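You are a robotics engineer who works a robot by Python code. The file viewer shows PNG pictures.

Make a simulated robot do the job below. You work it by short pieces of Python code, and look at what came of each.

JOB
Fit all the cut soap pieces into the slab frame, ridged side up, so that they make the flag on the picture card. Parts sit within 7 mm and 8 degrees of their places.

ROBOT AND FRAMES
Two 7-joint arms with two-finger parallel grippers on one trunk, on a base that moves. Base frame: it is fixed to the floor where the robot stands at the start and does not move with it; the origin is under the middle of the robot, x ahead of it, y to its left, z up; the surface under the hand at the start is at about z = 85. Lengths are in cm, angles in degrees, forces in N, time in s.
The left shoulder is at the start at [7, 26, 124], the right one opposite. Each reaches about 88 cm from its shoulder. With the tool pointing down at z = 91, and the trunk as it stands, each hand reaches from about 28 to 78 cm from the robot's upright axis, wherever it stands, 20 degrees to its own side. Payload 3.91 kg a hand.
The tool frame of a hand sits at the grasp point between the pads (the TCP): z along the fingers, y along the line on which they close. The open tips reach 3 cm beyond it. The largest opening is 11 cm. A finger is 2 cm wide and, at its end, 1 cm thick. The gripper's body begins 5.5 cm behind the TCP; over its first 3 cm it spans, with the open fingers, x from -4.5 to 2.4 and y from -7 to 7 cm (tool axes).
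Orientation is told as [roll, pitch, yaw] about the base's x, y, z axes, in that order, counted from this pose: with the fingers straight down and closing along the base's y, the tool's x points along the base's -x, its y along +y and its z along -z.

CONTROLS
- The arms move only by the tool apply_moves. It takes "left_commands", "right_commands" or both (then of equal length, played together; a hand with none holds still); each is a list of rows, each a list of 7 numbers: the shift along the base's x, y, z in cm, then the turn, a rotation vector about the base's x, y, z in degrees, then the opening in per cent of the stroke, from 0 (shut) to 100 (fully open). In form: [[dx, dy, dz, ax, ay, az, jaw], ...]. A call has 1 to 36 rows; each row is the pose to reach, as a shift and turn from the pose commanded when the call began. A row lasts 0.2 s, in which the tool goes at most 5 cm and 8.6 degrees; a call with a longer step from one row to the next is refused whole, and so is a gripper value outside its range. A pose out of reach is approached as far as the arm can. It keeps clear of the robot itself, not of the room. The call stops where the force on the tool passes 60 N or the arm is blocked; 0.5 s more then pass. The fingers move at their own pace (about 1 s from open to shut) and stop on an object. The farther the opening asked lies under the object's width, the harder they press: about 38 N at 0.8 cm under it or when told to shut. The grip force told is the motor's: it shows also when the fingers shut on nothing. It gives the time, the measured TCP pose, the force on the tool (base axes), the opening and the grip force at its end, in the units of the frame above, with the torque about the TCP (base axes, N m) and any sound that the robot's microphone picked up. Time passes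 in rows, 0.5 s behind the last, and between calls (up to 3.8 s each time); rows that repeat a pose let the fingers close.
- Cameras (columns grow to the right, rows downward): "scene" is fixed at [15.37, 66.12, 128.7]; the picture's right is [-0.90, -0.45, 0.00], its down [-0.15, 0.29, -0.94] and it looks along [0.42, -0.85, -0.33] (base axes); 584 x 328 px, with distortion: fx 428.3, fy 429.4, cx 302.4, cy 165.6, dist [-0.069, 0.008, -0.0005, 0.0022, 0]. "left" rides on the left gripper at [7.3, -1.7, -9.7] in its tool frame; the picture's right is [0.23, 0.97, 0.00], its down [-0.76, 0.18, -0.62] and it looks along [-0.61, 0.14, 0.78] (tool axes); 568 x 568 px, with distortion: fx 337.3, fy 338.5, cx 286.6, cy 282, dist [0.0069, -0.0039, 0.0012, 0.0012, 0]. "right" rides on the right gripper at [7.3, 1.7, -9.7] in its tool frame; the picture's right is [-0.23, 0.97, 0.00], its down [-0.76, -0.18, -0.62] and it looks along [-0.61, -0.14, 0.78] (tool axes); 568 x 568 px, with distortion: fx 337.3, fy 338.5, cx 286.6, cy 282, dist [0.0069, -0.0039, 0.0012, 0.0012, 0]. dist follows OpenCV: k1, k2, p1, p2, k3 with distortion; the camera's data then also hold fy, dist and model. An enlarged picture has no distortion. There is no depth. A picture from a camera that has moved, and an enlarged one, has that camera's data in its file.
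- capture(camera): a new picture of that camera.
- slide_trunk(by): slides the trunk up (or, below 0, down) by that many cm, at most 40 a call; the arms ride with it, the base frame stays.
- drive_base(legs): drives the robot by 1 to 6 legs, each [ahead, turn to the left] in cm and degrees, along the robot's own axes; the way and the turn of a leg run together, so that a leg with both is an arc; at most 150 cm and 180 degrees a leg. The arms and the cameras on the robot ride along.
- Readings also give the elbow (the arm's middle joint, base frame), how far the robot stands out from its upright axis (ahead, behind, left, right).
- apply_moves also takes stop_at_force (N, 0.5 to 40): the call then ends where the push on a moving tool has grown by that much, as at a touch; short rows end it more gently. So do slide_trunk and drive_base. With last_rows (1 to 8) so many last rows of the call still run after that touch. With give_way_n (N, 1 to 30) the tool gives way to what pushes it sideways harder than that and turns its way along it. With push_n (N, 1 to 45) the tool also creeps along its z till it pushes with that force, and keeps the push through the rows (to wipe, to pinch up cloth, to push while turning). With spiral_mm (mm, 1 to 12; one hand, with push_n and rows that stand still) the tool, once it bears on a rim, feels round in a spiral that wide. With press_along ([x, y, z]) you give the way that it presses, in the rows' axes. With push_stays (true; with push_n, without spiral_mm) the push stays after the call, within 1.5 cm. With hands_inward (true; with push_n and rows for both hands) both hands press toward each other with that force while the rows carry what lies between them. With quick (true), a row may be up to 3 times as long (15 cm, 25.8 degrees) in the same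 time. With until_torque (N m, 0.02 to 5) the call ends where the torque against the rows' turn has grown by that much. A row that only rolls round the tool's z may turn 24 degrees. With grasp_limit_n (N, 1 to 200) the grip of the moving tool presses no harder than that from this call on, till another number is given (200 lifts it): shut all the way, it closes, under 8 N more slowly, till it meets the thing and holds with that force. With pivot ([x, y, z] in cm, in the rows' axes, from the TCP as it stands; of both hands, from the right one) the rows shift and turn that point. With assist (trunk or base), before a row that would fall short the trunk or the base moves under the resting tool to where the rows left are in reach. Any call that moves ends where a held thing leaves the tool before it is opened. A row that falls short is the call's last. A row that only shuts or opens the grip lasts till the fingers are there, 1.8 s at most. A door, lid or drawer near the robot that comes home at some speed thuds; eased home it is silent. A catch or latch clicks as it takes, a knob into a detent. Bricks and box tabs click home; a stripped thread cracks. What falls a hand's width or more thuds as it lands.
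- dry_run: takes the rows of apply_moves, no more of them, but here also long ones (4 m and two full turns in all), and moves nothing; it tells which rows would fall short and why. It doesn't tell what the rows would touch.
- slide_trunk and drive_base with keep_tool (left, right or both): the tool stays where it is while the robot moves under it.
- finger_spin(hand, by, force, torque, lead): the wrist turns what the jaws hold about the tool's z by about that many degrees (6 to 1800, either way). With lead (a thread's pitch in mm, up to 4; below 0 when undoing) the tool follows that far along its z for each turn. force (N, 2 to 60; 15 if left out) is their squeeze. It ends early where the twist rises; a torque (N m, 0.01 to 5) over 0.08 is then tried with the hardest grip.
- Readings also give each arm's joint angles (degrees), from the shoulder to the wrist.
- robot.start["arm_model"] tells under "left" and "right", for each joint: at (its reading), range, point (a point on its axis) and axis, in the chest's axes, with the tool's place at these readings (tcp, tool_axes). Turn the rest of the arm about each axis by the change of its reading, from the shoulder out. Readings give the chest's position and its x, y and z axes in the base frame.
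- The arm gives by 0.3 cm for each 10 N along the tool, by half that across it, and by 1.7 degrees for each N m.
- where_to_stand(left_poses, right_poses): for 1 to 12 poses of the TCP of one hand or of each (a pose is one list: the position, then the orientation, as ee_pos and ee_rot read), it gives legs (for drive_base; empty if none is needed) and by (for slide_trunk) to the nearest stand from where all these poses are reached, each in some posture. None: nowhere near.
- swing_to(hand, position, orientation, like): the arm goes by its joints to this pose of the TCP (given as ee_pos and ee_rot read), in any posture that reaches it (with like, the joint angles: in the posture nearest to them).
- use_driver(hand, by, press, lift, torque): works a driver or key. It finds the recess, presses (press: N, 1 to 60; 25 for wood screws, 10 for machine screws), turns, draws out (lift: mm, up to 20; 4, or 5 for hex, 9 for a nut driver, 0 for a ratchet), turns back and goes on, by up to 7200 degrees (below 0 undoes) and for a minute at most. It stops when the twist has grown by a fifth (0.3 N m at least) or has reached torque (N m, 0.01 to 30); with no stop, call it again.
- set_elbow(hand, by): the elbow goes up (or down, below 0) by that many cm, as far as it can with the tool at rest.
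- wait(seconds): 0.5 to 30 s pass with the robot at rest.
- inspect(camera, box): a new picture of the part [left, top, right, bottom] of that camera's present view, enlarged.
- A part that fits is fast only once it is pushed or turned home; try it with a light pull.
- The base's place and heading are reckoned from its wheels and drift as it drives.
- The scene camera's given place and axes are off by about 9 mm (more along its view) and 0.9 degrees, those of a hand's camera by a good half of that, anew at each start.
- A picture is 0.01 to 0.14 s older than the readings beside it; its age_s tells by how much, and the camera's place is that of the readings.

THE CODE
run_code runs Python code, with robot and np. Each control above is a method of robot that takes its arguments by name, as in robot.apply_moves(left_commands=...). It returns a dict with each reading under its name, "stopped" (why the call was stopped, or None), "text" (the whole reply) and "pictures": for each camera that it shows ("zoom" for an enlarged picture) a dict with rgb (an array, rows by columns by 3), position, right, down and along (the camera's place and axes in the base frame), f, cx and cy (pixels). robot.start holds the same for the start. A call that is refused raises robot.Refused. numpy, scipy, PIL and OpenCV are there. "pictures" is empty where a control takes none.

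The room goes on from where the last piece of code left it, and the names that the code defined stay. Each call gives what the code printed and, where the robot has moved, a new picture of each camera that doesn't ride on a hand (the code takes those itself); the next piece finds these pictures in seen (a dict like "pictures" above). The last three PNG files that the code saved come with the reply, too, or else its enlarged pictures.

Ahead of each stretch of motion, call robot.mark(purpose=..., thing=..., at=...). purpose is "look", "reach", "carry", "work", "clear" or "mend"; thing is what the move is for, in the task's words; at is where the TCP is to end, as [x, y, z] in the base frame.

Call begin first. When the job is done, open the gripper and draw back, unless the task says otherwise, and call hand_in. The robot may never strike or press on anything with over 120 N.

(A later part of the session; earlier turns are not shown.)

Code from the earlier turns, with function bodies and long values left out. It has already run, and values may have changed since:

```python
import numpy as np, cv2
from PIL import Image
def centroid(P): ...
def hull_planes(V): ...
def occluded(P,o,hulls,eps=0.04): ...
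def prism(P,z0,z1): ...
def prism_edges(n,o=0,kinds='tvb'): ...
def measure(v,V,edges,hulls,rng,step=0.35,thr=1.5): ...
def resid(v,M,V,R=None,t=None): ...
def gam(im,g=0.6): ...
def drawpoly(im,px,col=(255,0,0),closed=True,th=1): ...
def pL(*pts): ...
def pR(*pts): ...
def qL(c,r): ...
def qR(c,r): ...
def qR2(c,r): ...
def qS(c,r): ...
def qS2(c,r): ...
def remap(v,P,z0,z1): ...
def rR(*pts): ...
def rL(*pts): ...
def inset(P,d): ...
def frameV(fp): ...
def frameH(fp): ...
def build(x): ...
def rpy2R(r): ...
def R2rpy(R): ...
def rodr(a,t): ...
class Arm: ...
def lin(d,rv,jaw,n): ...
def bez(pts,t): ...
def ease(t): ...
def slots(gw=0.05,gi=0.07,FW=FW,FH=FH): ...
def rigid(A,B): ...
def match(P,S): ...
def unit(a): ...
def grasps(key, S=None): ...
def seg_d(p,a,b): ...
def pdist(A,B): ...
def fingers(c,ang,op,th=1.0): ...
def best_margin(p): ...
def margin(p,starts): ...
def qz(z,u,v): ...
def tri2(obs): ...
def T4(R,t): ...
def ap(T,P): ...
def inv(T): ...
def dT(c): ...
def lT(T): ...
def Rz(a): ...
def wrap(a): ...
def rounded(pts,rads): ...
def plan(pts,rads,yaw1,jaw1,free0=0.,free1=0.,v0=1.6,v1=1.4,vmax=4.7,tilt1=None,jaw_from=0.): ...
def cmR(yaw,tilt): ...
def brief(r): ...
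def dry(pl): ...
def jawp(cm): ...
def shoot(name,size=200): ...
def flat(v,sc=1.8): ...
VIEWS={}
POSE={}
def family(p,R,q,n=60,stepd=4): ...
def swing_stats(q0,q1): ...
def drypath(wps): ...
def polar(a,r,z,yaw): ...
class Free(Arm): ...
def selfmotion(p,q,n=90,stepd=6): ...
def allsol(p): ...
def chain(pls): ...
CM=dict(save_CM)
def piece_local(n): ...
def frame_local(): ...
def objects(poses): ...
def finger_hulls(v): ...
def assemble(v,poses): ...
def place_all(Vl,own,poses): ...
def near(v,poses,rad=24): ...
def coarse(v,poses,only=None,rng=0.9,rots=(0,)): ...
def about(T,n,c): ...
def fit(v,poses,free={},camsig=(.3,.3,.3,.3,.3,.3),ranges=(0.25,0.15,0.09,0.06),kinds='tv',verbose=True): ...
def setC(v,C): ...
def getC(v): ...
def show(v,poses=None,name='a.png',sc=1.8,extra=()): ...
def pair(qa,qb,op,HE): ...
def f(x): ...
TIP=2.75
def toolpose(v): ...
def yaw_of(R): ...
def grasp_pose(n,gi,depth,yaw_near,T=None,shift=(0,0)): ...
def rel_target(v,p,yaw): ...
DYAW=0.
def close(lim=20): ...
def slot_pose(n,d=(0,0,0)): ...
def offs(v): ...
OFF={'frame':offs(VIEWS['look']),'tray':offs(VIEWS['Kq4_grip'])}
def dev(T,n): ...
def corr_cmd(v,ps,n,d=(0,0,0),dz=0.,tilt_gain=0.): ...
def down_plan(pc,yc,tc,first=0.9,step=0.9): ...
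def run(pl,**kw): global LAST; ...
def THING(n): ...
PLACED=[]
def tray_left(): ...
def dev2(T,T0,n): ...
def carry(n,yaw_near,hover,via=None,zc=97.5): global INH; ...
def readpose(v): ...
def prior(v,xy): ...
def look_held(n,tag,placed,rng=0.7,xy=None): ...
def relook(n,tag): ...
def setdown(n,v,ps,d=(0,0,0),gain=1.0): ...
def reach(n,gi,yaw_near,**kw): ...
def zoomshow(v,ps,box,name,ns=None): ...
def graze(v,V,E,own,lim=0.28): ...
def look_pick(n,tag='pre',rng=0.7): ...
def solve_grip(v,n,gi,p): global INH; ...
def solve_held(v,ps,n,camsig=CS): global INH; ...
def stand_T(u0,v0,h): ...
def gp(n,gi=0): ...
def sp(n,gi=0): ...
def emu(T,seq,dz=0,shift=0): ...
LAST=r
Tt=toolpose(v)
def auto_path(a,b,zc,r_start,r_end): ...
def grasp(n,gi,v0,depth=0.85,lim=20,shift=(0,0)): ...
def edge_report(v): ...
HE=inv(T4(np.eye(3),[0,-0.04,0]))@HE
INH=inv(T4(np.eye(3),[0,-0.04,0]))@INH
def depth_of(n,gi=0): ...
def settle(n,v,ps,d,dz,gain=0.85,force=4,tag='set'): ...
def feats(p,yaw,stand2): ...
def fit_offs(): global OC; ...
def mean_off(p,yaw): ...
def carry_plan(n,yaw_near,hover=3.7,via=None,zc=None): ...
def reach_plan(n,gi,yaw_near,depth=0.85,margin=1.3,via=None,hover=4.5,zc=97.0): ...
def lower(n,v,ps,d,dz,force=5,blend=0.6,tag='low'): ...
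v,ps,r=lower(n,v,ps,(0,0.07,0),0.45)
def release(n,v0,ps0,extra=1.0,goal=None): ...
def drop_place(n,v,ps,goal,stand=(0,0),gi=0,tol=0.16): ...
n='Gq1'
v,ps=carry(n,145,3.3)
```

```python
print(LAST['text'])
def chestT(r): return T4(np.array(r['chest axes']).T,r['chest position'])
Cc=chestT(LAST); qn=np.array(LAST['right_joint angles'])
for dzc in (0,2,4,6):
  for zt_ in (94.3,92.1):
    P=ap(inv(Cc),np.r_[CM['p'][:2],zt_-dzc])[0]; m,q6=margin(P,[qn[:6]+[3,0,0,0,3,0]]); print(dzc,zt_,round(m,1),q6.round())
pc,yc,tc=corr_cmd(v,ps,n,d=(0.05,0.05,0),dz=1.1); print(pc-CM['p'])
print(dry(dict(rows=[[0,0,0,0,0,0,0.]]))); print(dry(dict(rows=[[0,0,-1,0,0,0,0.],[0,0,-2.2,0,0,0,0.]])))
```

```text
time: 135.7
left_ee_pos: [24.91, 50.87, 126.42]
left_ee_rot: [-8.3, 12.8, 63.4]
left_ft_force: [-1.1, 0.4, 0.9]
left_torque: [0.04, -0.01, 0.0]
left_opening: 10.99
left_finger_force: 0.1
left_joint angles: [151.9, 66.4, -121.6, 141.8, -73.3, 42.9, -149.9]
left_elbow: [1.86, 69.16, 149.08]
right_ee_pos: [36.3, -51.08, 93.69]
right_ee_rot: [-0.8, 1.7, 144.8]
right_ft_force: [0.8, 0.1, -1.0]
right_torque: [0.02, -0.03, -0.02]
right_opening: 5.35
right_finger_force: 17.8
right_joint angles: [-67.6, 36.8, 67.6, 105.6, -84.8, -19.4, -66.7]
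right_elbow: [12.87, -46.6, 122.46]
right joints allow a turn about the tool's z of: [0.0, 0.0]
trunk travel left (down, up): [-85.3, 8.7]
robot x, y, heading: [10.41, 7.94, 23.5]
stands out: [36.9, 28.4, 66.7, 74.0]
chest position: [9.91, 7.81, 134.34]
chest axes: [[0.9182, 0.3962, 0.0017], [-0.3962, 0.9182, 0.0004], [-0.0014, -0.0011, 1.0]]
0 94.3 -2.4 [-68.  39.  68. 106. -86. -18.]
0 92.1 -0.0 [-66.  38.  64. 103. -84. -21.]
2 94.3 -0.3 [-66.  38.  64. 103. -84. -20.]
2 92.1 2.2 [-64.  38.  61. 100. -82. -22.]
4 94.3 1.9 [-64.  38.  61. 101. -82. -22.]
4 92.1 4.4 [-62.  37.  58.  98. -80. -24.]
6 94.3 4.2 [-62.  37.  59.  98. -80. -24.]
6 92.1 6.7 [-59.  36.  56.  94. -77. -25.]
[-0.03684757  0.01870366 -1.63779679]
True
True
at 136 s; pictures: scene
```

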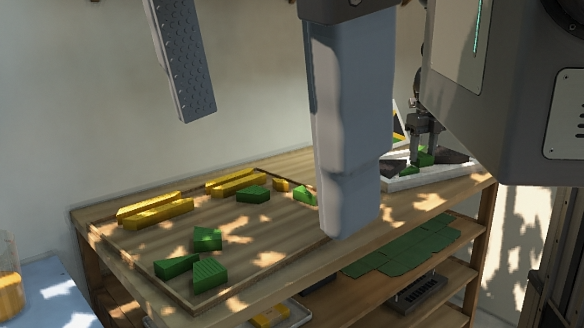

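```python
robot.mark(purpose='mend',thing='arm at its joint limits over the frame, with the green trapezoid soap piece',at=[float(a) for a in CM['p']])
z_before=LAST['right_ee_pos'][2]; cm_before=dict(CM)
r=robot.slide_trunk(by=4); LAST=r; CM['p']=CM['p']+[0,0,4]; brief(r)
```

```text
t 136.9 stopped None pos [ 36.45 -50.96  97.69] rot [-0.9, 1.7, 144.8] err [-0.06 -0.02 -0.57] [-0.24 -1.91 -0.08] F [0.4, 0.0, -0.2] T [-0.02, -0.03, -0.03] open 5.35 17.4 q [-67.6, 36.6, 67.8, 105.6, -84.8, -19.4, -67.0] chest [10.08, 7.99, 138.32]
at 137 s; pictures: scene
```

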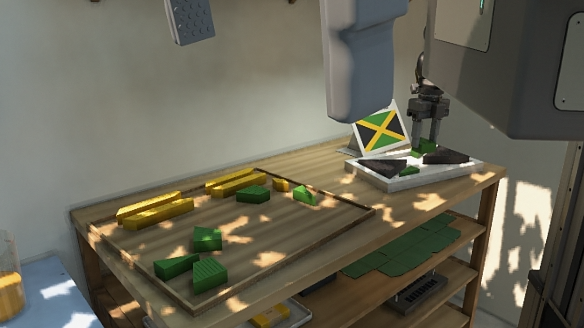

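```python
robot.mark(purpose='carry',thing=THING(n),at=[float(a) for a in CM['p']-[0,0,7]])
pl=dict(rows=[[0,0,-z,0,0,0,0.] for z in (1.2,2.3,3.0,3.4)],p=CM['p']-[0,0,3.4],yaw=CM['yaw'],jaw=0.,tilt=CM['tilt'])
assert dry(pl); run(pl)
OFF['frame']=mean_off(CM['p'],CM['yaw'])
v,ps=look_held(n,'hover',list(PLACED)); ps=solve_held(v,ps,n); show(v,ps)
```

```text
t 138.0 stopped None pos [ 36.51 -51.06  94.29] rot [-0.8, 1.7, 144.8] err [ 0.   -0.12 -0.57] [-0.32 -1.85 -0.08] F [0.0, 0.0, -0.4] T [0.02, -0.01, 0.0] open 5.35 17.1 q [-66.1, 36.6, 61.3, 101.8, -78.3, -21.2, -70.9] chest [10.1, 8.01, 138.32]
Gq1_hover cam [ 0.01  0.08 -0.03 -0.06  0.12 -0.06] sd [0.01 0.01 0.02 0.05 0.07 0.04] F:94/99(0.006) Kq4:17/27(0.006) Kq2:45/65(0.013) Kt2:59/84(0.006) Gt2:40/40(0.002) Kt1:15/29(0.025)
slip [ 0.03 -0.01  0.    0.03  0.03 -0.1 ] 56 / 48 tool rpy [ -0.79   1.54 144.83] offs [0.02 0.48 0.57] 
dev [ 0.006  0.03   3.394  1.683  0.943 -0.055]
at 138 s; pictures: scene, a.png
```

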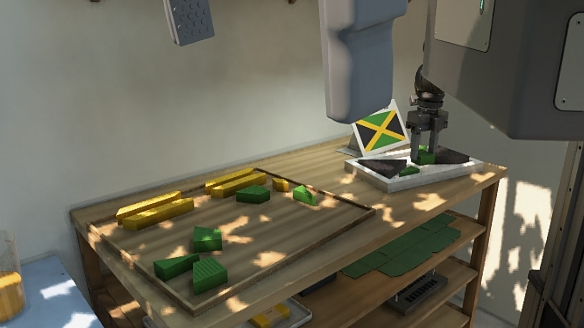

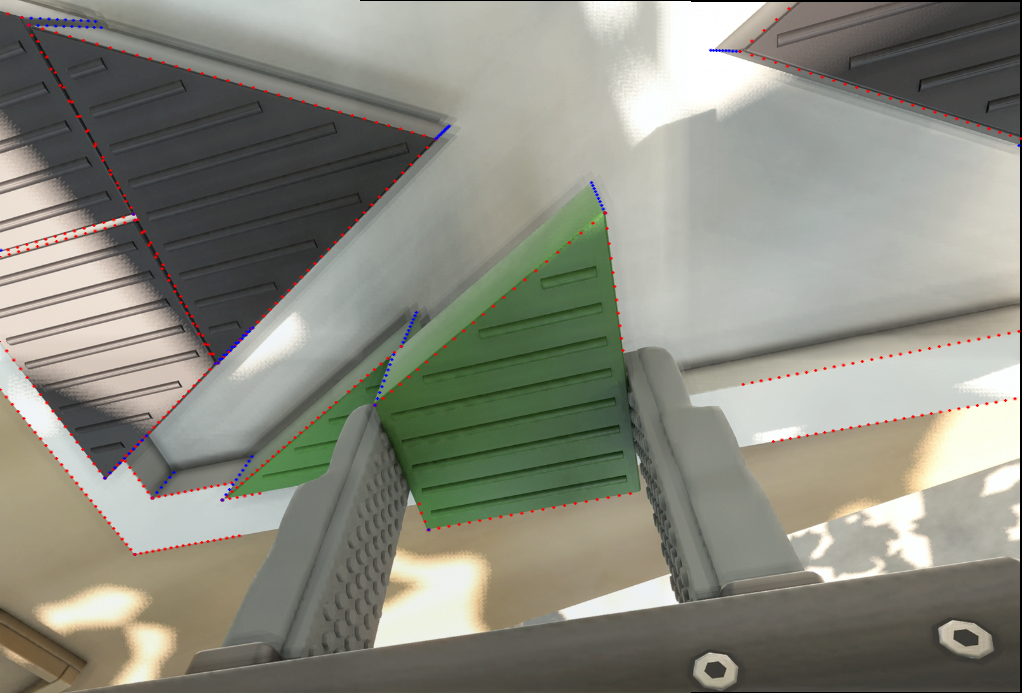

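```python
CM.update(p=np.array([36.52,-51.0,94.3]),tilt=np.array([-0.3,-1.85]),yaw=144.85); v.cmd=T4(cmR(CM['yaw'],CM['tilt']),CM['p'])
pc,yc,tc=corr_cmd(v,ps,n,d=(0.04,0.05,0),dz=3.1,tilt_gain=1.0); print(pc-CM['p'],yc,tc)
pl=down_plan(pc,yc,tc,first=0.1); assert dry(pl)
run(pl); OFF['frame']=offs(v); v,ps=relook(n,'near'); show(v,ps)
```

```text
[ 0.05961812 -0.04521006 -0.28897027] 144.90481141747392 [-0.1107884   0.06937427]
t 138.9 stopped None pos [ 36.53 -51.05  94.13] rot [0.1, -0.2, 144.8] err [-0.05 -0.    0.12] [ 0.14  0.15 -0.1 ] F [0.0, 0.4, 0.1] T [0.0, -0.04, -0.01] open 5.35 17.4 q [-65.9, 38.5, 60.1, 100.5, -79.6, -21.1, -69.4] chest [10.05, 8.02, 138.32]
Gq1_near cam [-0.01  0.07 -0.05 -0.09  0.18 -0.04] sd [0.01 0.01 0.01 0.06 0.06 0.04] F:90/98(0.007) Kq4:16/25(0.003) Kq2:31/56(0.020) Kt2:79/83(0.003) Gt2:42/42(0.001) Kt1:13/28(0.026)
slip [ 0.03 -0.01  0.    0.03  0.03 -0.11] 56 / 48 tool rpy [  0.26  -0.47 144.81] offs [ 0.09  0.4  -0.03] 
dev [ 0.058 -0.018  3.141 -0.325 -0.104 -0.088]
at 139 s; pictures: scene, a.png
```

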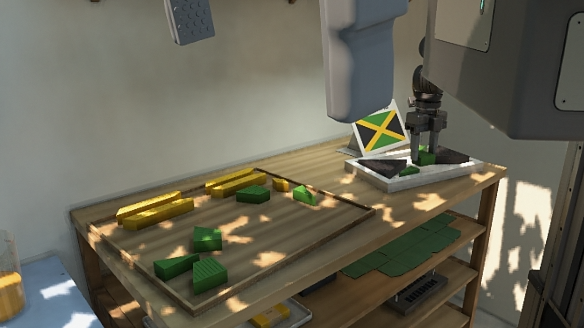

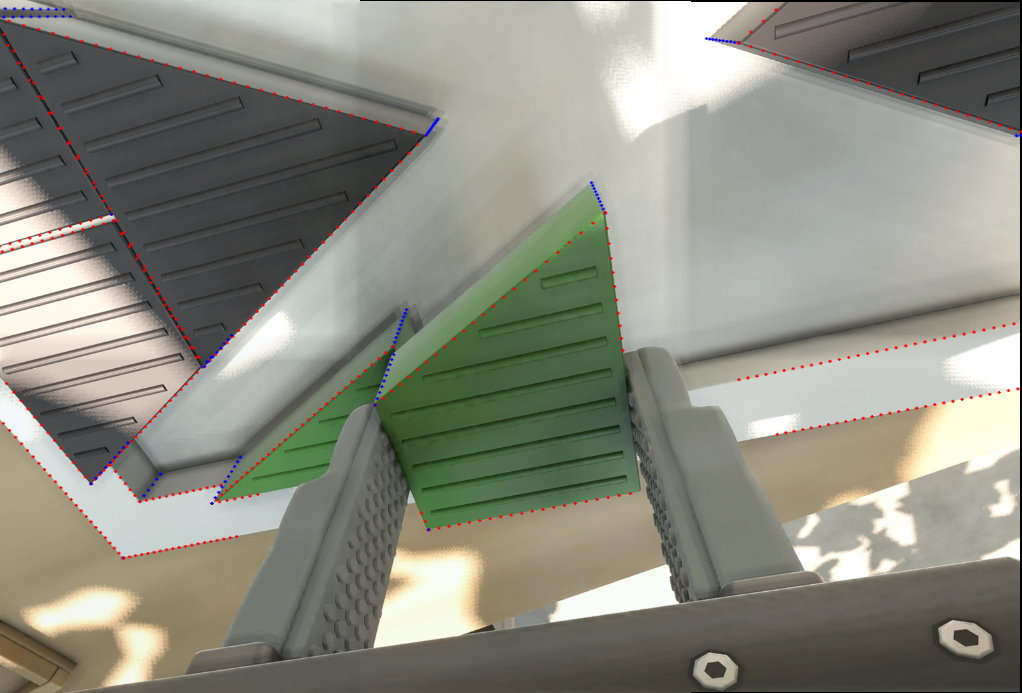

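```python
for k in ('Gq1_hover',): VIEWS[k+'_x']=VIEWS.pop(k)
_fo=fit_offs
def fit_offs():
    global OC
    A=[];b=[]
    for k,w in VIEWS.items():
        if k=='look' or k.endswith('_x'): continue
        T=toolpose(w); A.append(feats(T[:3,3],yaw_of(T[:3,:3]),k.split('_')[0] not in ('Kq4','Kq3','Gt4'))); b.append(offs(w)[:2])
    A=np.concatenate(A);b=np.concatenate(b); OC=np.linalg.lstsq(np.r_[A,np.eye(9)*.05],np.r_[b,np.zeros(9)],rcond=None)[0]
def drop_place(n,v,ps,goal,stand=(0,0),gi=0,tol=0.16,blend=0.6):
    goal=np.array(goal,float); dz=depth_of(n,gi)+0.24
    v,ps,r=lower(n,v,ps,goal+np.r_[stand,0],dz,force=4,blend=blend)
    d=dev(ps[n],n); show(v,ps,'b.png'); globals().update(v=v,ps=ps)
    assert not r['stopped'],'touch on the way down'
    assert np.abs(d[:2]-goal[:2]).max()<tol and -0.17<d[2]-dz<0.25 and abs(d[5]-goal[2])<0.9,'not in place'
    v,ps=release(n,v,ps,extra=0.7,goal=goal); show(v,ps,'c.png'); globals().update(v=v,ps=ps)
    assert np.abs(dev(POSE[n],n)[:2]-goal[:2]).max()<0.14
    return v,ps
v,ps=drop_place(n,v,ps,(0,0,0),stand=(0.04,0.06),blend=0.2)
```

```text
move [ 0.06 -0.02 -2.02] 0.09
t 140.2 stopped None pos [ 36.47 -51.06  92.11] rot [0.1, -0.1, 144.9] err [-0.17  0.    0.12] [ 0.09  0.07 -0.09] F [0.4, -0.4, 0.5] T [0.09, -0.06, 0.01] open 5.35 17.0 q [-63.7, 38.2, 57.0, 97.5, -77.0, -22.4, -72.3] chest [10.07, 8.02, 138.33]
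Gq1_low cam [ 0.01  0.07 -0.04 -0.12  0.15 -0.11] sd [0.01 0.01 0.01 0.06 0.06 0.04] F:99/107(0.007) Kq4:6/8(0.011) Kq2:30/42(0.011) Kt2:69/74(0.004) Gt2:26/32(0.010) Kt1:11/23(0.025)
slip [ 0.03 -0.01  0.    0.03  0.03 -0.1 ] 56 / 48 tool rpy [  0.24  -0.39 144.85] offs [ 0.08  0.43 -0.03] 
dev [ 0.06   0.067  1.122 -0.25  -0.084 -0.048]
t 141.3 stopped None pos [ 36.57 -50.86  92.16] rot [0.0, -0.1, 144.8] err [-0.05  0.13  0.17] [ 0.17  0.01 -0.19] F [-0.5, 0.3, 0.0] T [0.03, -0.02, -0.01] open 6.06 0.1 q [-63.7, 38.2, 57.0, 97.8, -77.0, -22.5, -72.1] chest [10.07, 8.03, 138.32]
    right_mean force : [-0.25, -0.29, 0.47]
Gq1_free cam [-0.03  0.03 -0.01 -0.03  0.01  0.03] sd [0.01 0.01 0.01 0.05 0.07 0.04] F:98/105(0.005) Kq4:9/9(0.002) Kq2:29/43(0.004) Kt2:68/72(0.001) Gt2:15/28(0.025) Kt1:21/22(0.010) Gq1:74/76(0.003)
   Kt2 dev [-0.001 -0.08  -0.127] 68
   Gq1 dev [-0.045  0.08   1.04 ] 74
at 141 s; pictures: scene, b.png, c.png
```

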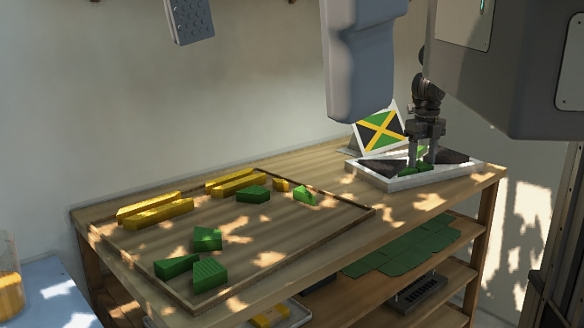

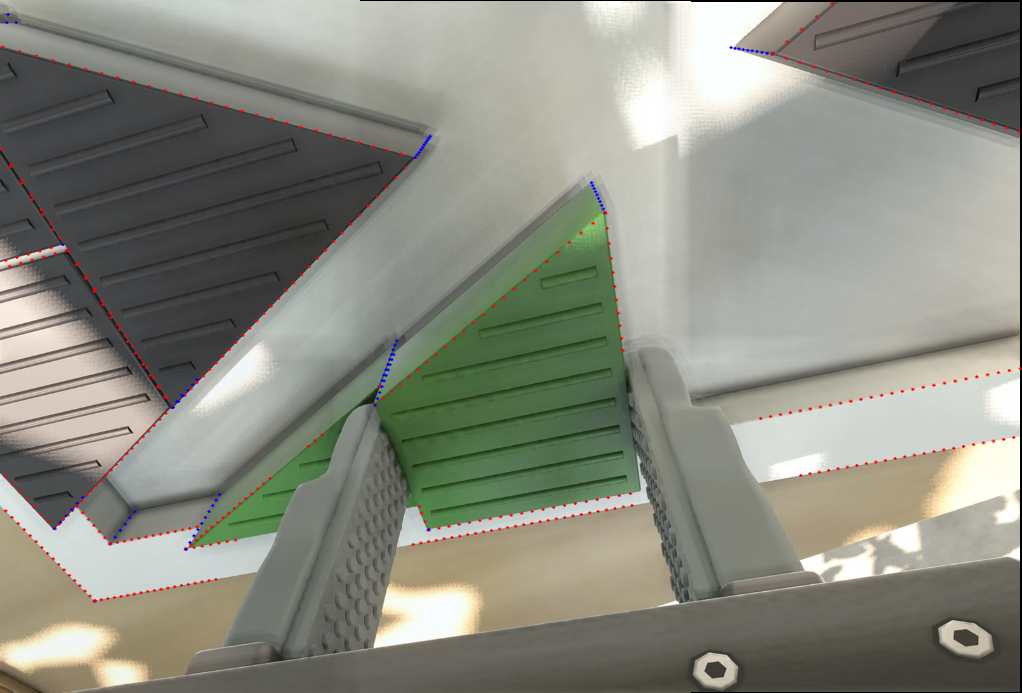

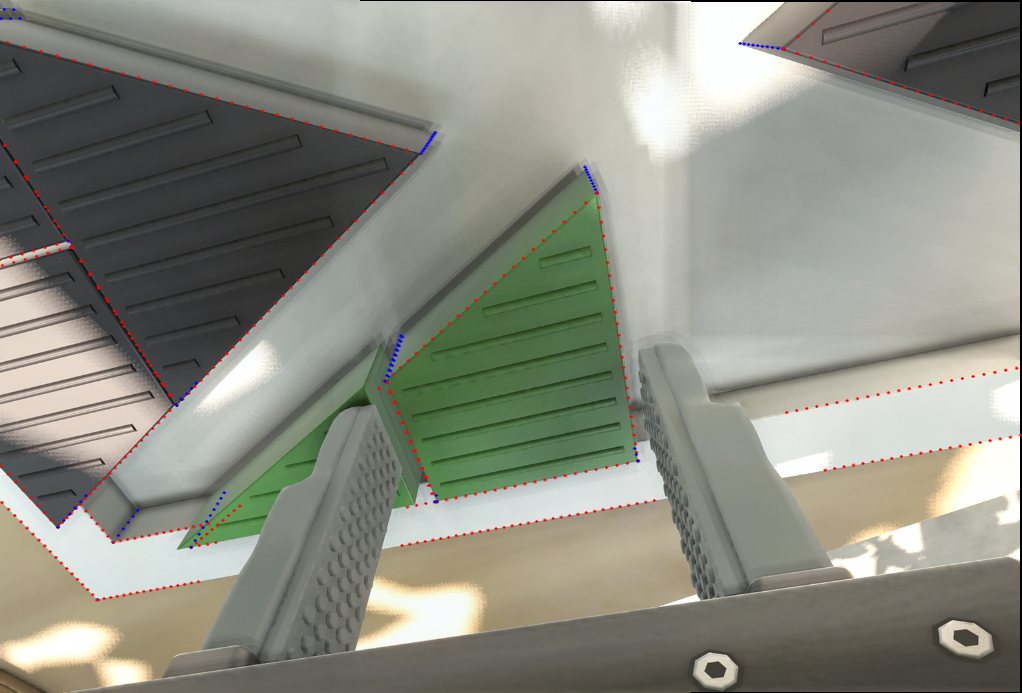

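```python
def refit(v,ps,ns,rng=0.6,rots=(-3,-2,-1,0,1,2,3)):
    ps=dict(ps)
    for k in ns:
        D,sc=coarse(v,ps,only=[k],rng=rng,rots=rots); ps[k]=D@ps[k]
    fr={k:((.15,.15,0,0,0,1.5) if k in ns else (.03,.03,0,0,0,.3)) for k in ps if k!='F'}
    ps,inf=fit(v,ps,free=fr,camsig=(.05,.05,.04,.08,.08,.15),ranges=(.12,.07,.05))
    for k in fr:
        if inf[k][2]>8: print('  ',k,dev(ps[k],k)[[0,1,5]].round(3),inf[k][1][[0,1,5]].round(2),inf[k][2])
    return ps
ps['Gt2']=slot_pose('Gt2',(-0.3,0,0)); ps=refit(v,ps,['Gt2'],rng=0.25)
Image.fromarray(np.hstack([zoomshow(v,ps,[90,180,250,320],'',['Gt2','Gq1']),zoomshow(v,ps,[185,185,285,285],'',['Gt2','Gq1'])[:497]])).save('a.png')
r=robot.wait(seconds=0.5) if False else None
Tt=toolpose(v); print(ap(inv(POSE['F'])@Tt,[[x,s_*6.06/2,TIP] for s_ in (-1,1) for x in (-1,1)]).round(2))
```

```text
Gq1_free cam [-0.    0.    0.   -0.01 -0.01  0.01] sd [0.01 0.01 0.01 0.05 0.06 0.04] F:97/105(0.006) Kq4:9/9(0.001) Kq2:29/43(0.004) Kt2:68/72(0.001) Gt2:35/37(0.002) Kt1:21/22(0.005) Gq1:74/76(0.003)
   Kq4 [0.065 0.015 0.203] [0.01 0.02 0.27] 9
   Kq2 [ 0.049 -0.012 -0.043] [0.01 0.02 0.16] 34
   Kt2 [-0.004 -0.082 -0.111] [0.01 0.01 0.09] 68
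   Gt2 [-0.526  0.049  0.306] [0.01 0.03 0.16] 37
   Kt1 [0.038 0.    0.254] [0.02 0.02 0.22] 21
   Gq1 [-0.045  0.079  1.048] [0.01 0.01 0.11] 74
Traceback (most recent call last):
  File "code82", line 12, in <module>
    Image.fromarray(np.hstack([zoomshow(v,ps,[90,180,250,320],'',['Gt2','Gq1']),zoomshow(v,ps,[185,185,285,285],'',['Gt2','Gq1'])[:497]])).save('a.png')
                    ~~~~~~~~~^^^^^^^^^^^^^^^^^^^^^^^^^^^^^^^^^^^^^^^^^^^^^^^^^^^^^^^^^^^^^^^^^^^^^^^^^^^^^^^^^^^^^^^^^^^^^^^^^^^^^^^^^^^^
ValueError: all the input array dimensions except for the concatenation axis must match exactly, but along dimension 0, the array at index 0 has size 568 and the array at index 1 has size 497
at 141 s; pictures: 686_zoom.png, 687_zoom.png
```

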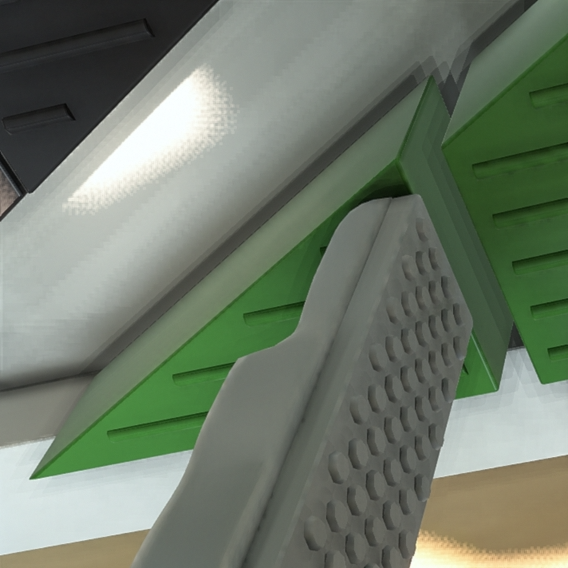

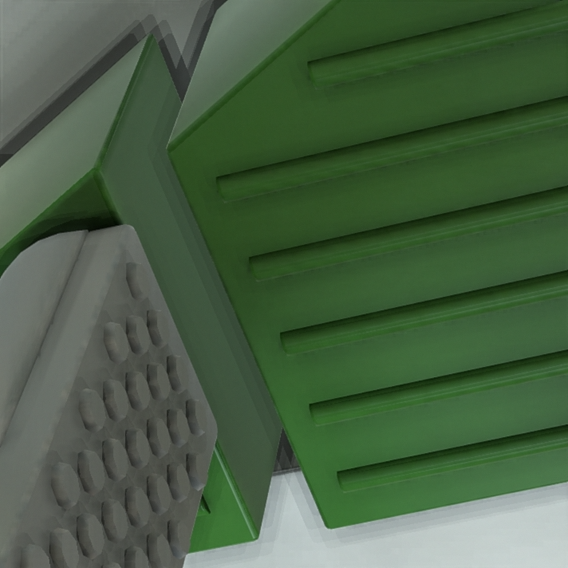

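```python
for k in ('Gt2','Gq1','Kt2','Kq2'): POSE[k]=ps[k]
FR=POSE['F'][:3,:3]
s_=FR@np.array([0.50,-0.08,0])
rows=[[0,0,0,0,0,0,CM['jaw']]]*2+[[float(s_[0]*t),float(s_[1]*t),0,0,0,0,CM['jaw']] for t in (.33,.67,1,1)]
robot.mark(purpose='mend',thing='green triangle soap piece, slid back to its place',at=[float(a) for a in CM['p']+s_])
r=run(dict(rows=rows,p=CM['p']+s_,yaw=CM['yaw'],jaw=CM['jaw'],tilt=CM['tilt']),push_n=1.5)
v0=v; v=shoot('Gt2_mend_x'); setC(v,prior(v,toolpose(v0)[:3,3]+s_)@HE)
ps['Gt2']=slot_pose('Gt2',(-0.15,0,0))
D,sc=coarse(v,ps,only=[k for k in ps if k not in('Gt2','Gq1')],rng=0.3); setC(v,inv(D)@getC(v))
ps=refit(v,ps,['Gt2','Gq1'],rng=0.4); show(v,ps)
print(ap(inv(POSE['F'])@toolpose(v),[[x,s_*6.06/2,TIP] for s_ in (-1,1) for x in (-1,1)]).round(2))
```

```text
t 143.0 stopped None pos [ 36.11 -51.39  92.06] rot [0.0, -0.1, 144.8] err [-0.16 -0.04  0.07] [ 0.17  0.01 -0.19] F [0.9, 0.9, 0.9] T [0.0, -0.06, 0.0] open 6.06 0.4 q [-64.1, 37.8, 57.3, 97.2, -76.6, -22.0, -73.2] chest [10.09, 8.02, 138.32]
Gt2_mend_x cam [ 0.    0.06  0.01 -0.11  0.1  -0.07] sd [0.01 0.02 0.01 0.05 0.06 0.04] F:100/107(0.005) Kq4:5/5(0.002) Kq2:37/45(0.002) Kt2:71/73(0.003) Gt2:37/39(0.002) Kt1:23/24(0.004) Gq1:69/70(0.004)
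   Kq2 [ 0.065 -0.018 -0.079] [0.01 0.02 0.14] 37
   Kt2 [ 0.018 -0.092 -0.159] [0.01 0.01 0.09] 73
   Gt2 [-0.143  0.02   0.118] [0.01 0.03 0.14] 37
   Kt1 [ 0.048 -0.013  0.354] [0.02 0.02 0.21] 23
   Gq1 [0.128 0.066 0.444] [0.01 0.01 0.13] 70
[[-5.36 -6.81  1.39]
 [-5.35 -4.81  1.38]
 [ 0.7  -6.84  1.4 ]
 [ 0.71 -4.84  1.39]]
at 143 s; pictures: scene, a.png
```

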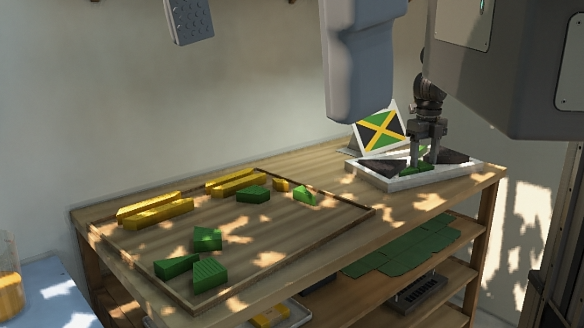

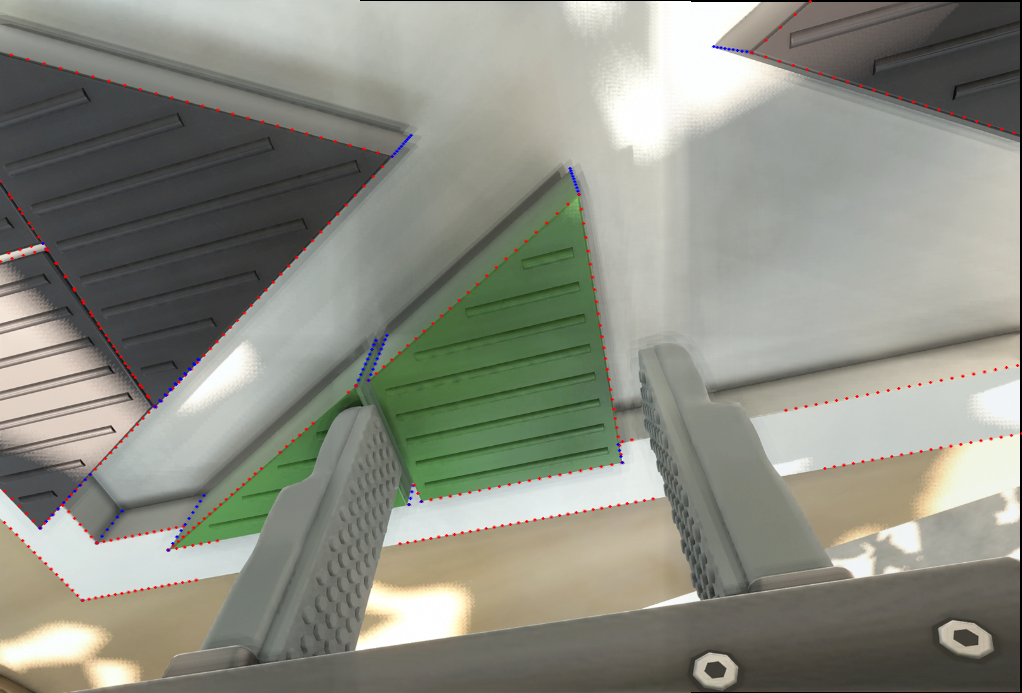

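```python
for k in ('Gt2','Gq1'): POSE[k]=ps[k]
TIP=3.0
CM['p'][2]=92.0; CM['tilt']=np.zeros(2) if False else CM['tilt']
n='Gq3'; fit_offs()
p,y,w=grasp_pose(n,0,0.8,128); OFF['tray']=mean_off(p,y); p=p+OFF['tray']; ph=p+[0,0,4.5+6.0]; print(p,y)
pts,rads=auto_path(CM['p'],np.r_[ph[:2],94],95.8,2.2,1.)
pts=[pts[0],np.r_[pts[1][:2],97],ph] if len(pts)==4 else [pts[0],ph]; rads=rads[:-1]
pl=plan(pts,rads,y,jawp(w+1.3),free0=2.6,free1=1.0,v0=1.3,v1=1.3,jaw_from=3.0,tilt1=(0,0)); print(np.round(pts,1),len(pl['rows']),dry(pl))
```

```text
[65.39344314  7.77010159 90.41935267] 128.29560403885648
[[ 36.3 -51.3  95.8]
 [ 70.  -30.3  97. ]
 [ 65.4   7.8 100.9]] 19 True
at 143 s; pictures: scene
```

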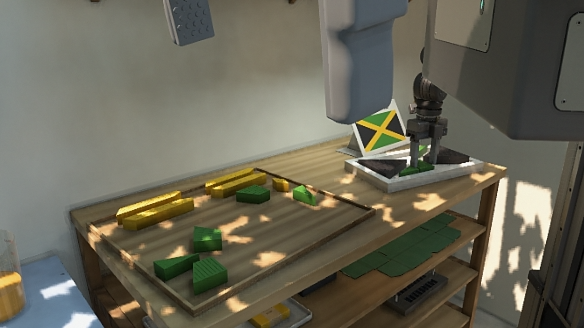

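```python
robot.mark(purpose='reach',thing=THING(n),at=[float(a) for a in p])
run(pl)
assert LAST['right_joint angles'][0]>60
r=robot.slide_trunk(by=-6); LAST=r; CM['p']=CM['p']-[0,0,6]; brief(r)
v,ps=look_pick(n); show(v,ps)
```

```text
t 147.5 stopped None pos [ 65.19   7.8  101.06] rot [0.4, 0.2, 128.5] err [-0.2   0.03  0.14] [-0.41  0.19  0.2 ] F [0.6, 0.0, -0.3] T [0.01, 0.02, 0.0] open 6.76 0.1 q [88.4, 28.9, -109.5, 99.3, -70.5, -4.5, 54.7] chest [10.07, 8.03, 137.98]
t 148.8 stopped None pos [65.39  7.74 95.01] rot [0.3, 0.1, 128.5] err [-0.   -0.03  0.09] [-0.26  0.17  0.2 ] F [-0.2, -0.2, 0.6] T [0.0, 0.0, 0.01] open 6.76 0.0 q [87.5, 28.9, -109.3, 98.6, -70.2, -5.0, 54.0] chest [10.03, 7.98, 132.45]
Gq3_pre cam [ 0.04 -0.03 -0.    0.02  0.03 -0.09] sd [0.03 0.03 0.02 0.08 0.09 0.13] Gq2:40/40(0.005) Gq3:71/76(0.010) Gt1:26/51(0.025)
piece [ 0.04 -0.02  0.    0.    0.    0.22] 74 offs [-0.36  0.14 -0.06] rpy [ 3.100e-01 -8.000e-02  1.285e+02]
at 149 s; pictures: scene, a.png
```

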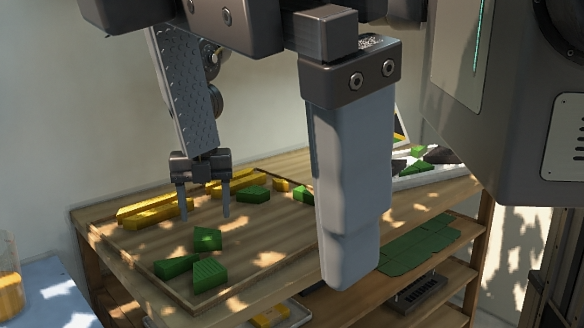

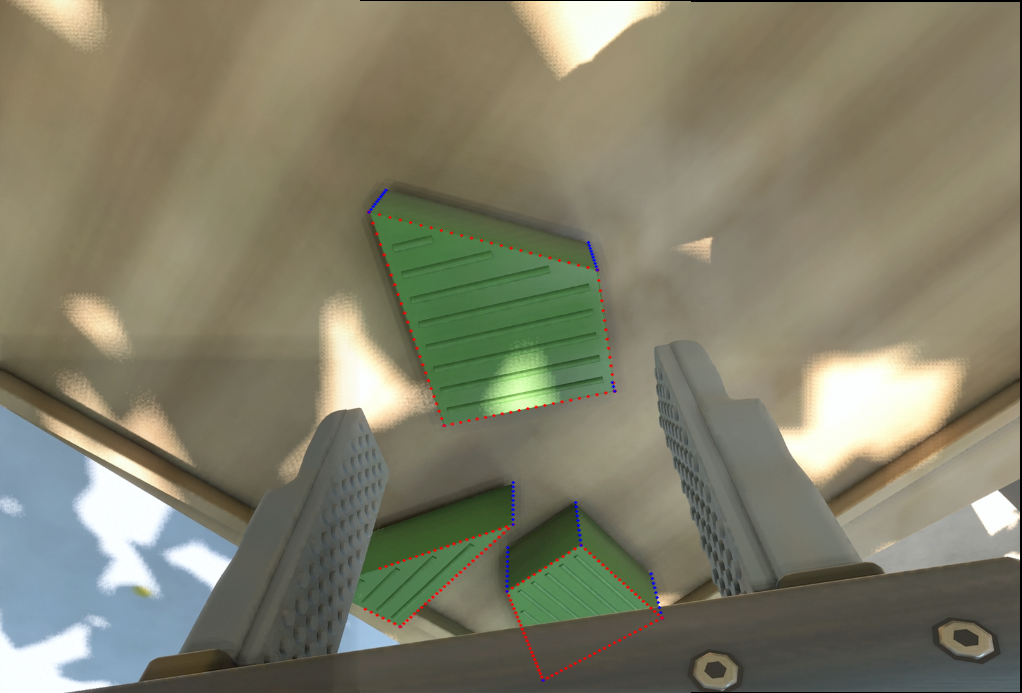

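```python
def carry_plan(n,yaw_near,hover=3.7,up=0.):
    fit_offs()
    Tt=slot_pose(n)@inv(INH); y=yaw_of(Tt[:3,:3])+DYAW; y+=360*np.round((yaw_near-y)/360)
    OFF['frame']=mean_off(Tt[:3,3],y); p=Tt[:3,3]+OFF['frame']; ph=p+[0,0,hover+1.0]; zc=max(97.5,ph[2]+2.2)+up
    pts,rads=auto_path(CM['p'],ph,zc,zc-CM['p'][2]-3.4,zc-ph[2])
    pl=plan(pts,rads,y,0.,free0=4.0,free1=1.0,v0=1.3,v1=1.1,tilt1=(0,0))
    for dz_ in (0.65,1.0):
        r=list(pl['rows'][-1]); r[2]=float(ph[2]-dz_-CM['p'][2]); pl['rows'].append(r)
    pl['p']=ph-[0,0,1.0]
    return pl,p
def probe(pl,up=8):
    r=list(pl['rows'][-1]); r[2]+=up
    return dry(dict(rows=pl['rows']+[r]))
def carry(n,yaw_near,hover):
    for up in (0.7,2.0,3.5,0,5):
        pl,p=carry_plan(n,yaw_near,hover=hover,up=up)
        if probe(pl): break
    else: raise RuntimeError('no path')
    print('path up',up,len(pl['rows']))
    robot.mark(purpose='carry',thing=THING(n),at=[float(a) for a in p])
    run(pl); v,ps=look_held(n,'hover',list(PLACED)); ps=solve_held(v,ps,n)
    return v,ps
v,ps=grasp(n,0,v,depth=0.88); show(v,ps,'b.png')
v,ps=carry(n,145,3.3); show(v,ps)
```

```text
t 151.2 stopped None pos [65.28  8.   90.3 ] rot [0.3, 0.1, 128.4] err [-0.11  0.27  0.08] [-0.26  0.17  0.09] F [1.4, -0.5, 1.0] T [0.0, 0.01, -0.05] open 5.35 17.6 q [82.1, 27.6, -110.6, 93.6, -66.5, -8.3, 50.5] chest [10.05, 8.0, 132.45]
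    right_mean force : [-0.13, -0.08, 0.04]
Gq3_grip cam [-0.03 -0.02  0.03  0.01  0.01  0.01] sd [0.06 0.11 0.02 0.1  0.1  0.19] Gq3:48/56(0.004) Gt1:5/5(0.002)
moved [ 0.05 -0.13 -0.   -0.01 -0.01  0.08] depth 0.95 in hand [[-2.07, -2.72, 2.05], [-2.06, 2.72, 2.07], [1.65, 2.72, 2.06], [4.36, -2.73, 2.04]]
path up 0.7 23
t 156.2 stopped None pos [ 33.17 -55.41  94.52] rot [-0.1, -0.1, 144.7] err [-0.03 -0.08  0.1 ] [ 0.14  0.02 -0.34] F [-0.3, -0.2, -1.7] T [0.02, -0.02, 0.0] open 5.35 17.8 q [81.9, 135.9, -118.2, 103.0, -55.8, -1.5, -66.2] chest [10.05, 7.97, 132.3]
Gq3_hover cam [ 0.01  0.02  0.   -0.09  0.1  -0.05] sd [0.01 0.01 0.01 0.06 0.07 0.04] F:95/100(0.003) Kq3:10/28(0.062) Kq2:4/13(0.039) Kt2:47/51(0.004) Gt2:37/70(0.021) Kt1:43/43(0.001) Gq1:33/40(0.004)
slip [ 0.    0.   -0.   -0.02 -0.02 -0.1 ] 56 / 54 tool rpy [ 6.0000e-02 -3.2000e-01  1.4474e+02] offs [ 0.06  0.55 -0.07] 
dev [ 0.08   0.007  3.427 -0.256  0.172 -0.303]
at 156 s; pictures: scene, b.png, a.png
```

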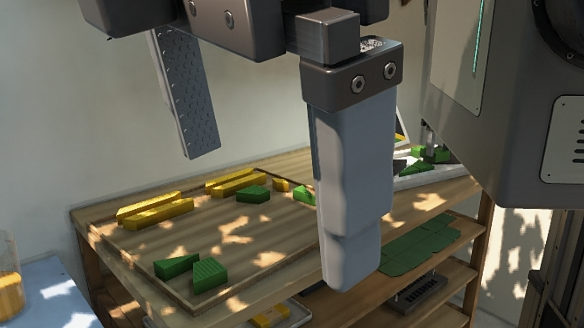

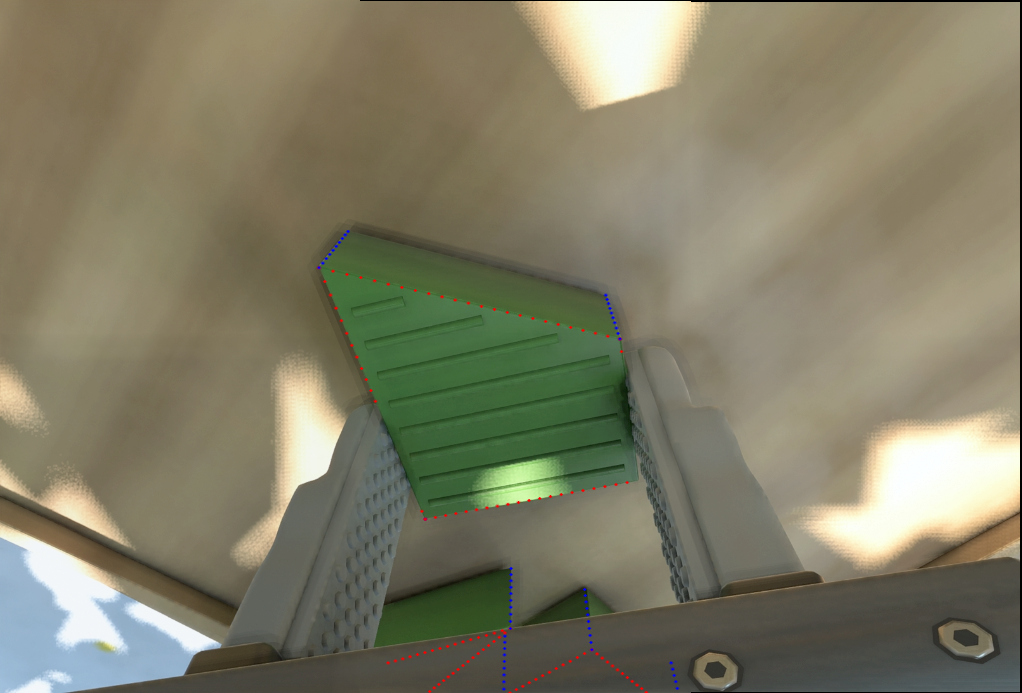

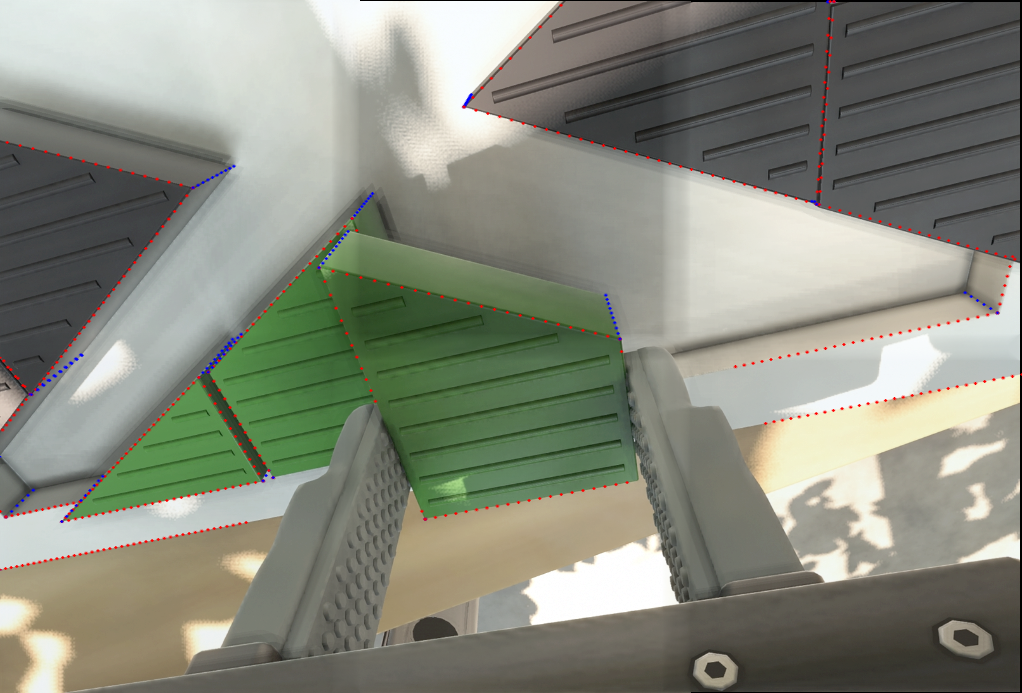

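```python
def update(v,ps,n,sig=0.06,minn=30):
    fr={k:(sig,sig,0,0,0,.5) for k in ps if k not in('F',n)}
    ps,inf=fit(v,ps,free=fr,camsig=(.05,.05,.04,.08,.08,.15),ranges=(.12,.07,.05),skip=(n,)); ps[n]=toolpose(v)@INH
    for k in fr:
        if inf[k][2]>=minn: POSE[k]=ps[k]; print('  ',k,dev(ps[k],k)[[0,1,5]].round(3),inf[k][1][[0,1,5]].round(2),inf[k][2])
    print('held',dev(ps[n],n).round(3)); return ps
ps=update(v,ps,n)
gx=dev(POSE['Gq1'],'Gq1')[0]-0.04; print(gx)
def drop_place(n,v,ps,goal,stand=(0,0),gi=0,tol=0.16,blend=0.6):
    goal=np.array(goal,float); dz=depth_of(n,gi)+0.27
    v,ps,r=lower(n,v,ps,goal+np.r_[stand,0],dz,force=4,blend=blend)
    d=dev(ps[n],n); show(v,ps,'b.png'); globals().update(v=v,ps=ps)
    assert not r['stopped'],'touch on the way down'
    assert np.abs(d[:2]-goal[:2]).max()<tol and -0.15<d[2]-dz<0.2 and abs(d[5]-goal[2])<0.9,'not in place'
    v,ps=release(n,v,ps,extra=0.7,goal=goal); show(v,ps,'c.png'); globals().update(v=v,ps=ps)
    assert np.abs(dev(POSE[n],n)[:2]-goal[:2]).max()<0.14
    return v,ps
v,ps=drop_place(n,v,ps,(gx,-0.02,0),stand=(0.08,0.07))
```

```text
Gq3_hover cam [ 0.    0.01 -0.01  0.01  0.02 -0.  ] sd [0.02 0.02 0.02 0.06 0.07 0.04] F:95/100(0.002) Kq3:29/29(0.001) Kq2:6/6(0.001) Kt2:47/51(0.001) Gt2:50/69(0.009) Kt1:36/43(0.001) Gq1:34/40(0.003)
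   Kt2 [ 0.017 -0.075 -0.134] [0.02 0.02 0.1 ] 47
   Gt2 [-0.19  -0.003 -0.071] [0.02 0.02 0.14] 51
   Kt1 [ 0.062 -0.036  0.135] [0.02 0.01 0.11] 37
   Gq1 [0.128 0.074 0.3  ] [0.02 0.02 0.21] 35
held [ 0.074  0.004  3.42  -0.277  0.169 -0.305]
0.08782231266545629
move [-0.03 -0.16 -2.16] 0.31
t 157.5 stopped None pos [ 33.04 -55.57  92.29] rot [0.1, 0.0, 145.1] err [-0.12 -0.08  0.02] [-0.08  0.06 -0.24] F [-0.1, 0.6, 0.2] T [-0.03, 0.02, -0.03] open 5.35 17.1 q [84.1, 135.1, -121.4, 101.2, -54.4, -2.4, -67.7] chest [10.05, 7.96, 131.82]
Gq3_low cam [0.03 0.02 0.03 0.   0.02 0.02] sd [0.01 0.01 0.01 0.07 0.07 0.05] F:94/97(0.003) Kq3:10/21(0.042) Kt2:35/36(0.002) Gt2:48/70(0.005) Kt1:36/44(0.003) Gq1:34/40(0.004)
slip [ 0.    0.   -0.   -0.02 -0.02 -0.1 ] 56 / 54 tool rpy [ 5.0000e-02 -2.4000e-01  1.4517e+02] offs [ 0.03  0.48 -0.01] 
dev [ 0.144  0.052  1.216 -0.176  0.177  0.133]
t 158.4 stopped None pos [ 33.1  -55.43  92.42] rot [0.1, 0.0, 145.1] err [-0.04 -0.02  0.15] [-0.08  0.06 -0.24] F [0.3, -0.1, 0.7] T [0.04, 0.03, 0.03] open 6.04 0.1 q [84.2, 135.1, -121.5, 101.3, -54.4, -2.5, -67.7] chest [10.02, 8.0, 131.82]
    right_mean force : [-0.16, 0.29, -0.09]
Gq3_free cam [ 0.01  0.01 -0.02  0.01 -0.01  0.02] sd [0.01 0.01 0.01 0.07 0.07 0.05] F:89/94(0.002) Kq3:22/23(0.005) Kt2:34/35(0.002) Gt2:51/69(0.004) Kt1:36/43(0.001) Gq1:54/60(0.006) Gq3:69/76(0.002)
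   Gt2 dev [-0.186 -0.002 -0.087] 51
   Kt1 dev [ 0.093 -0.043  0.11 ] 36
   Gq1 dev [0.109 0.075 0.245] 54
   Gq3 dev [0.089 0.006 0.071] 69
at 158 s; pictures: scene, b.png, c.png
```

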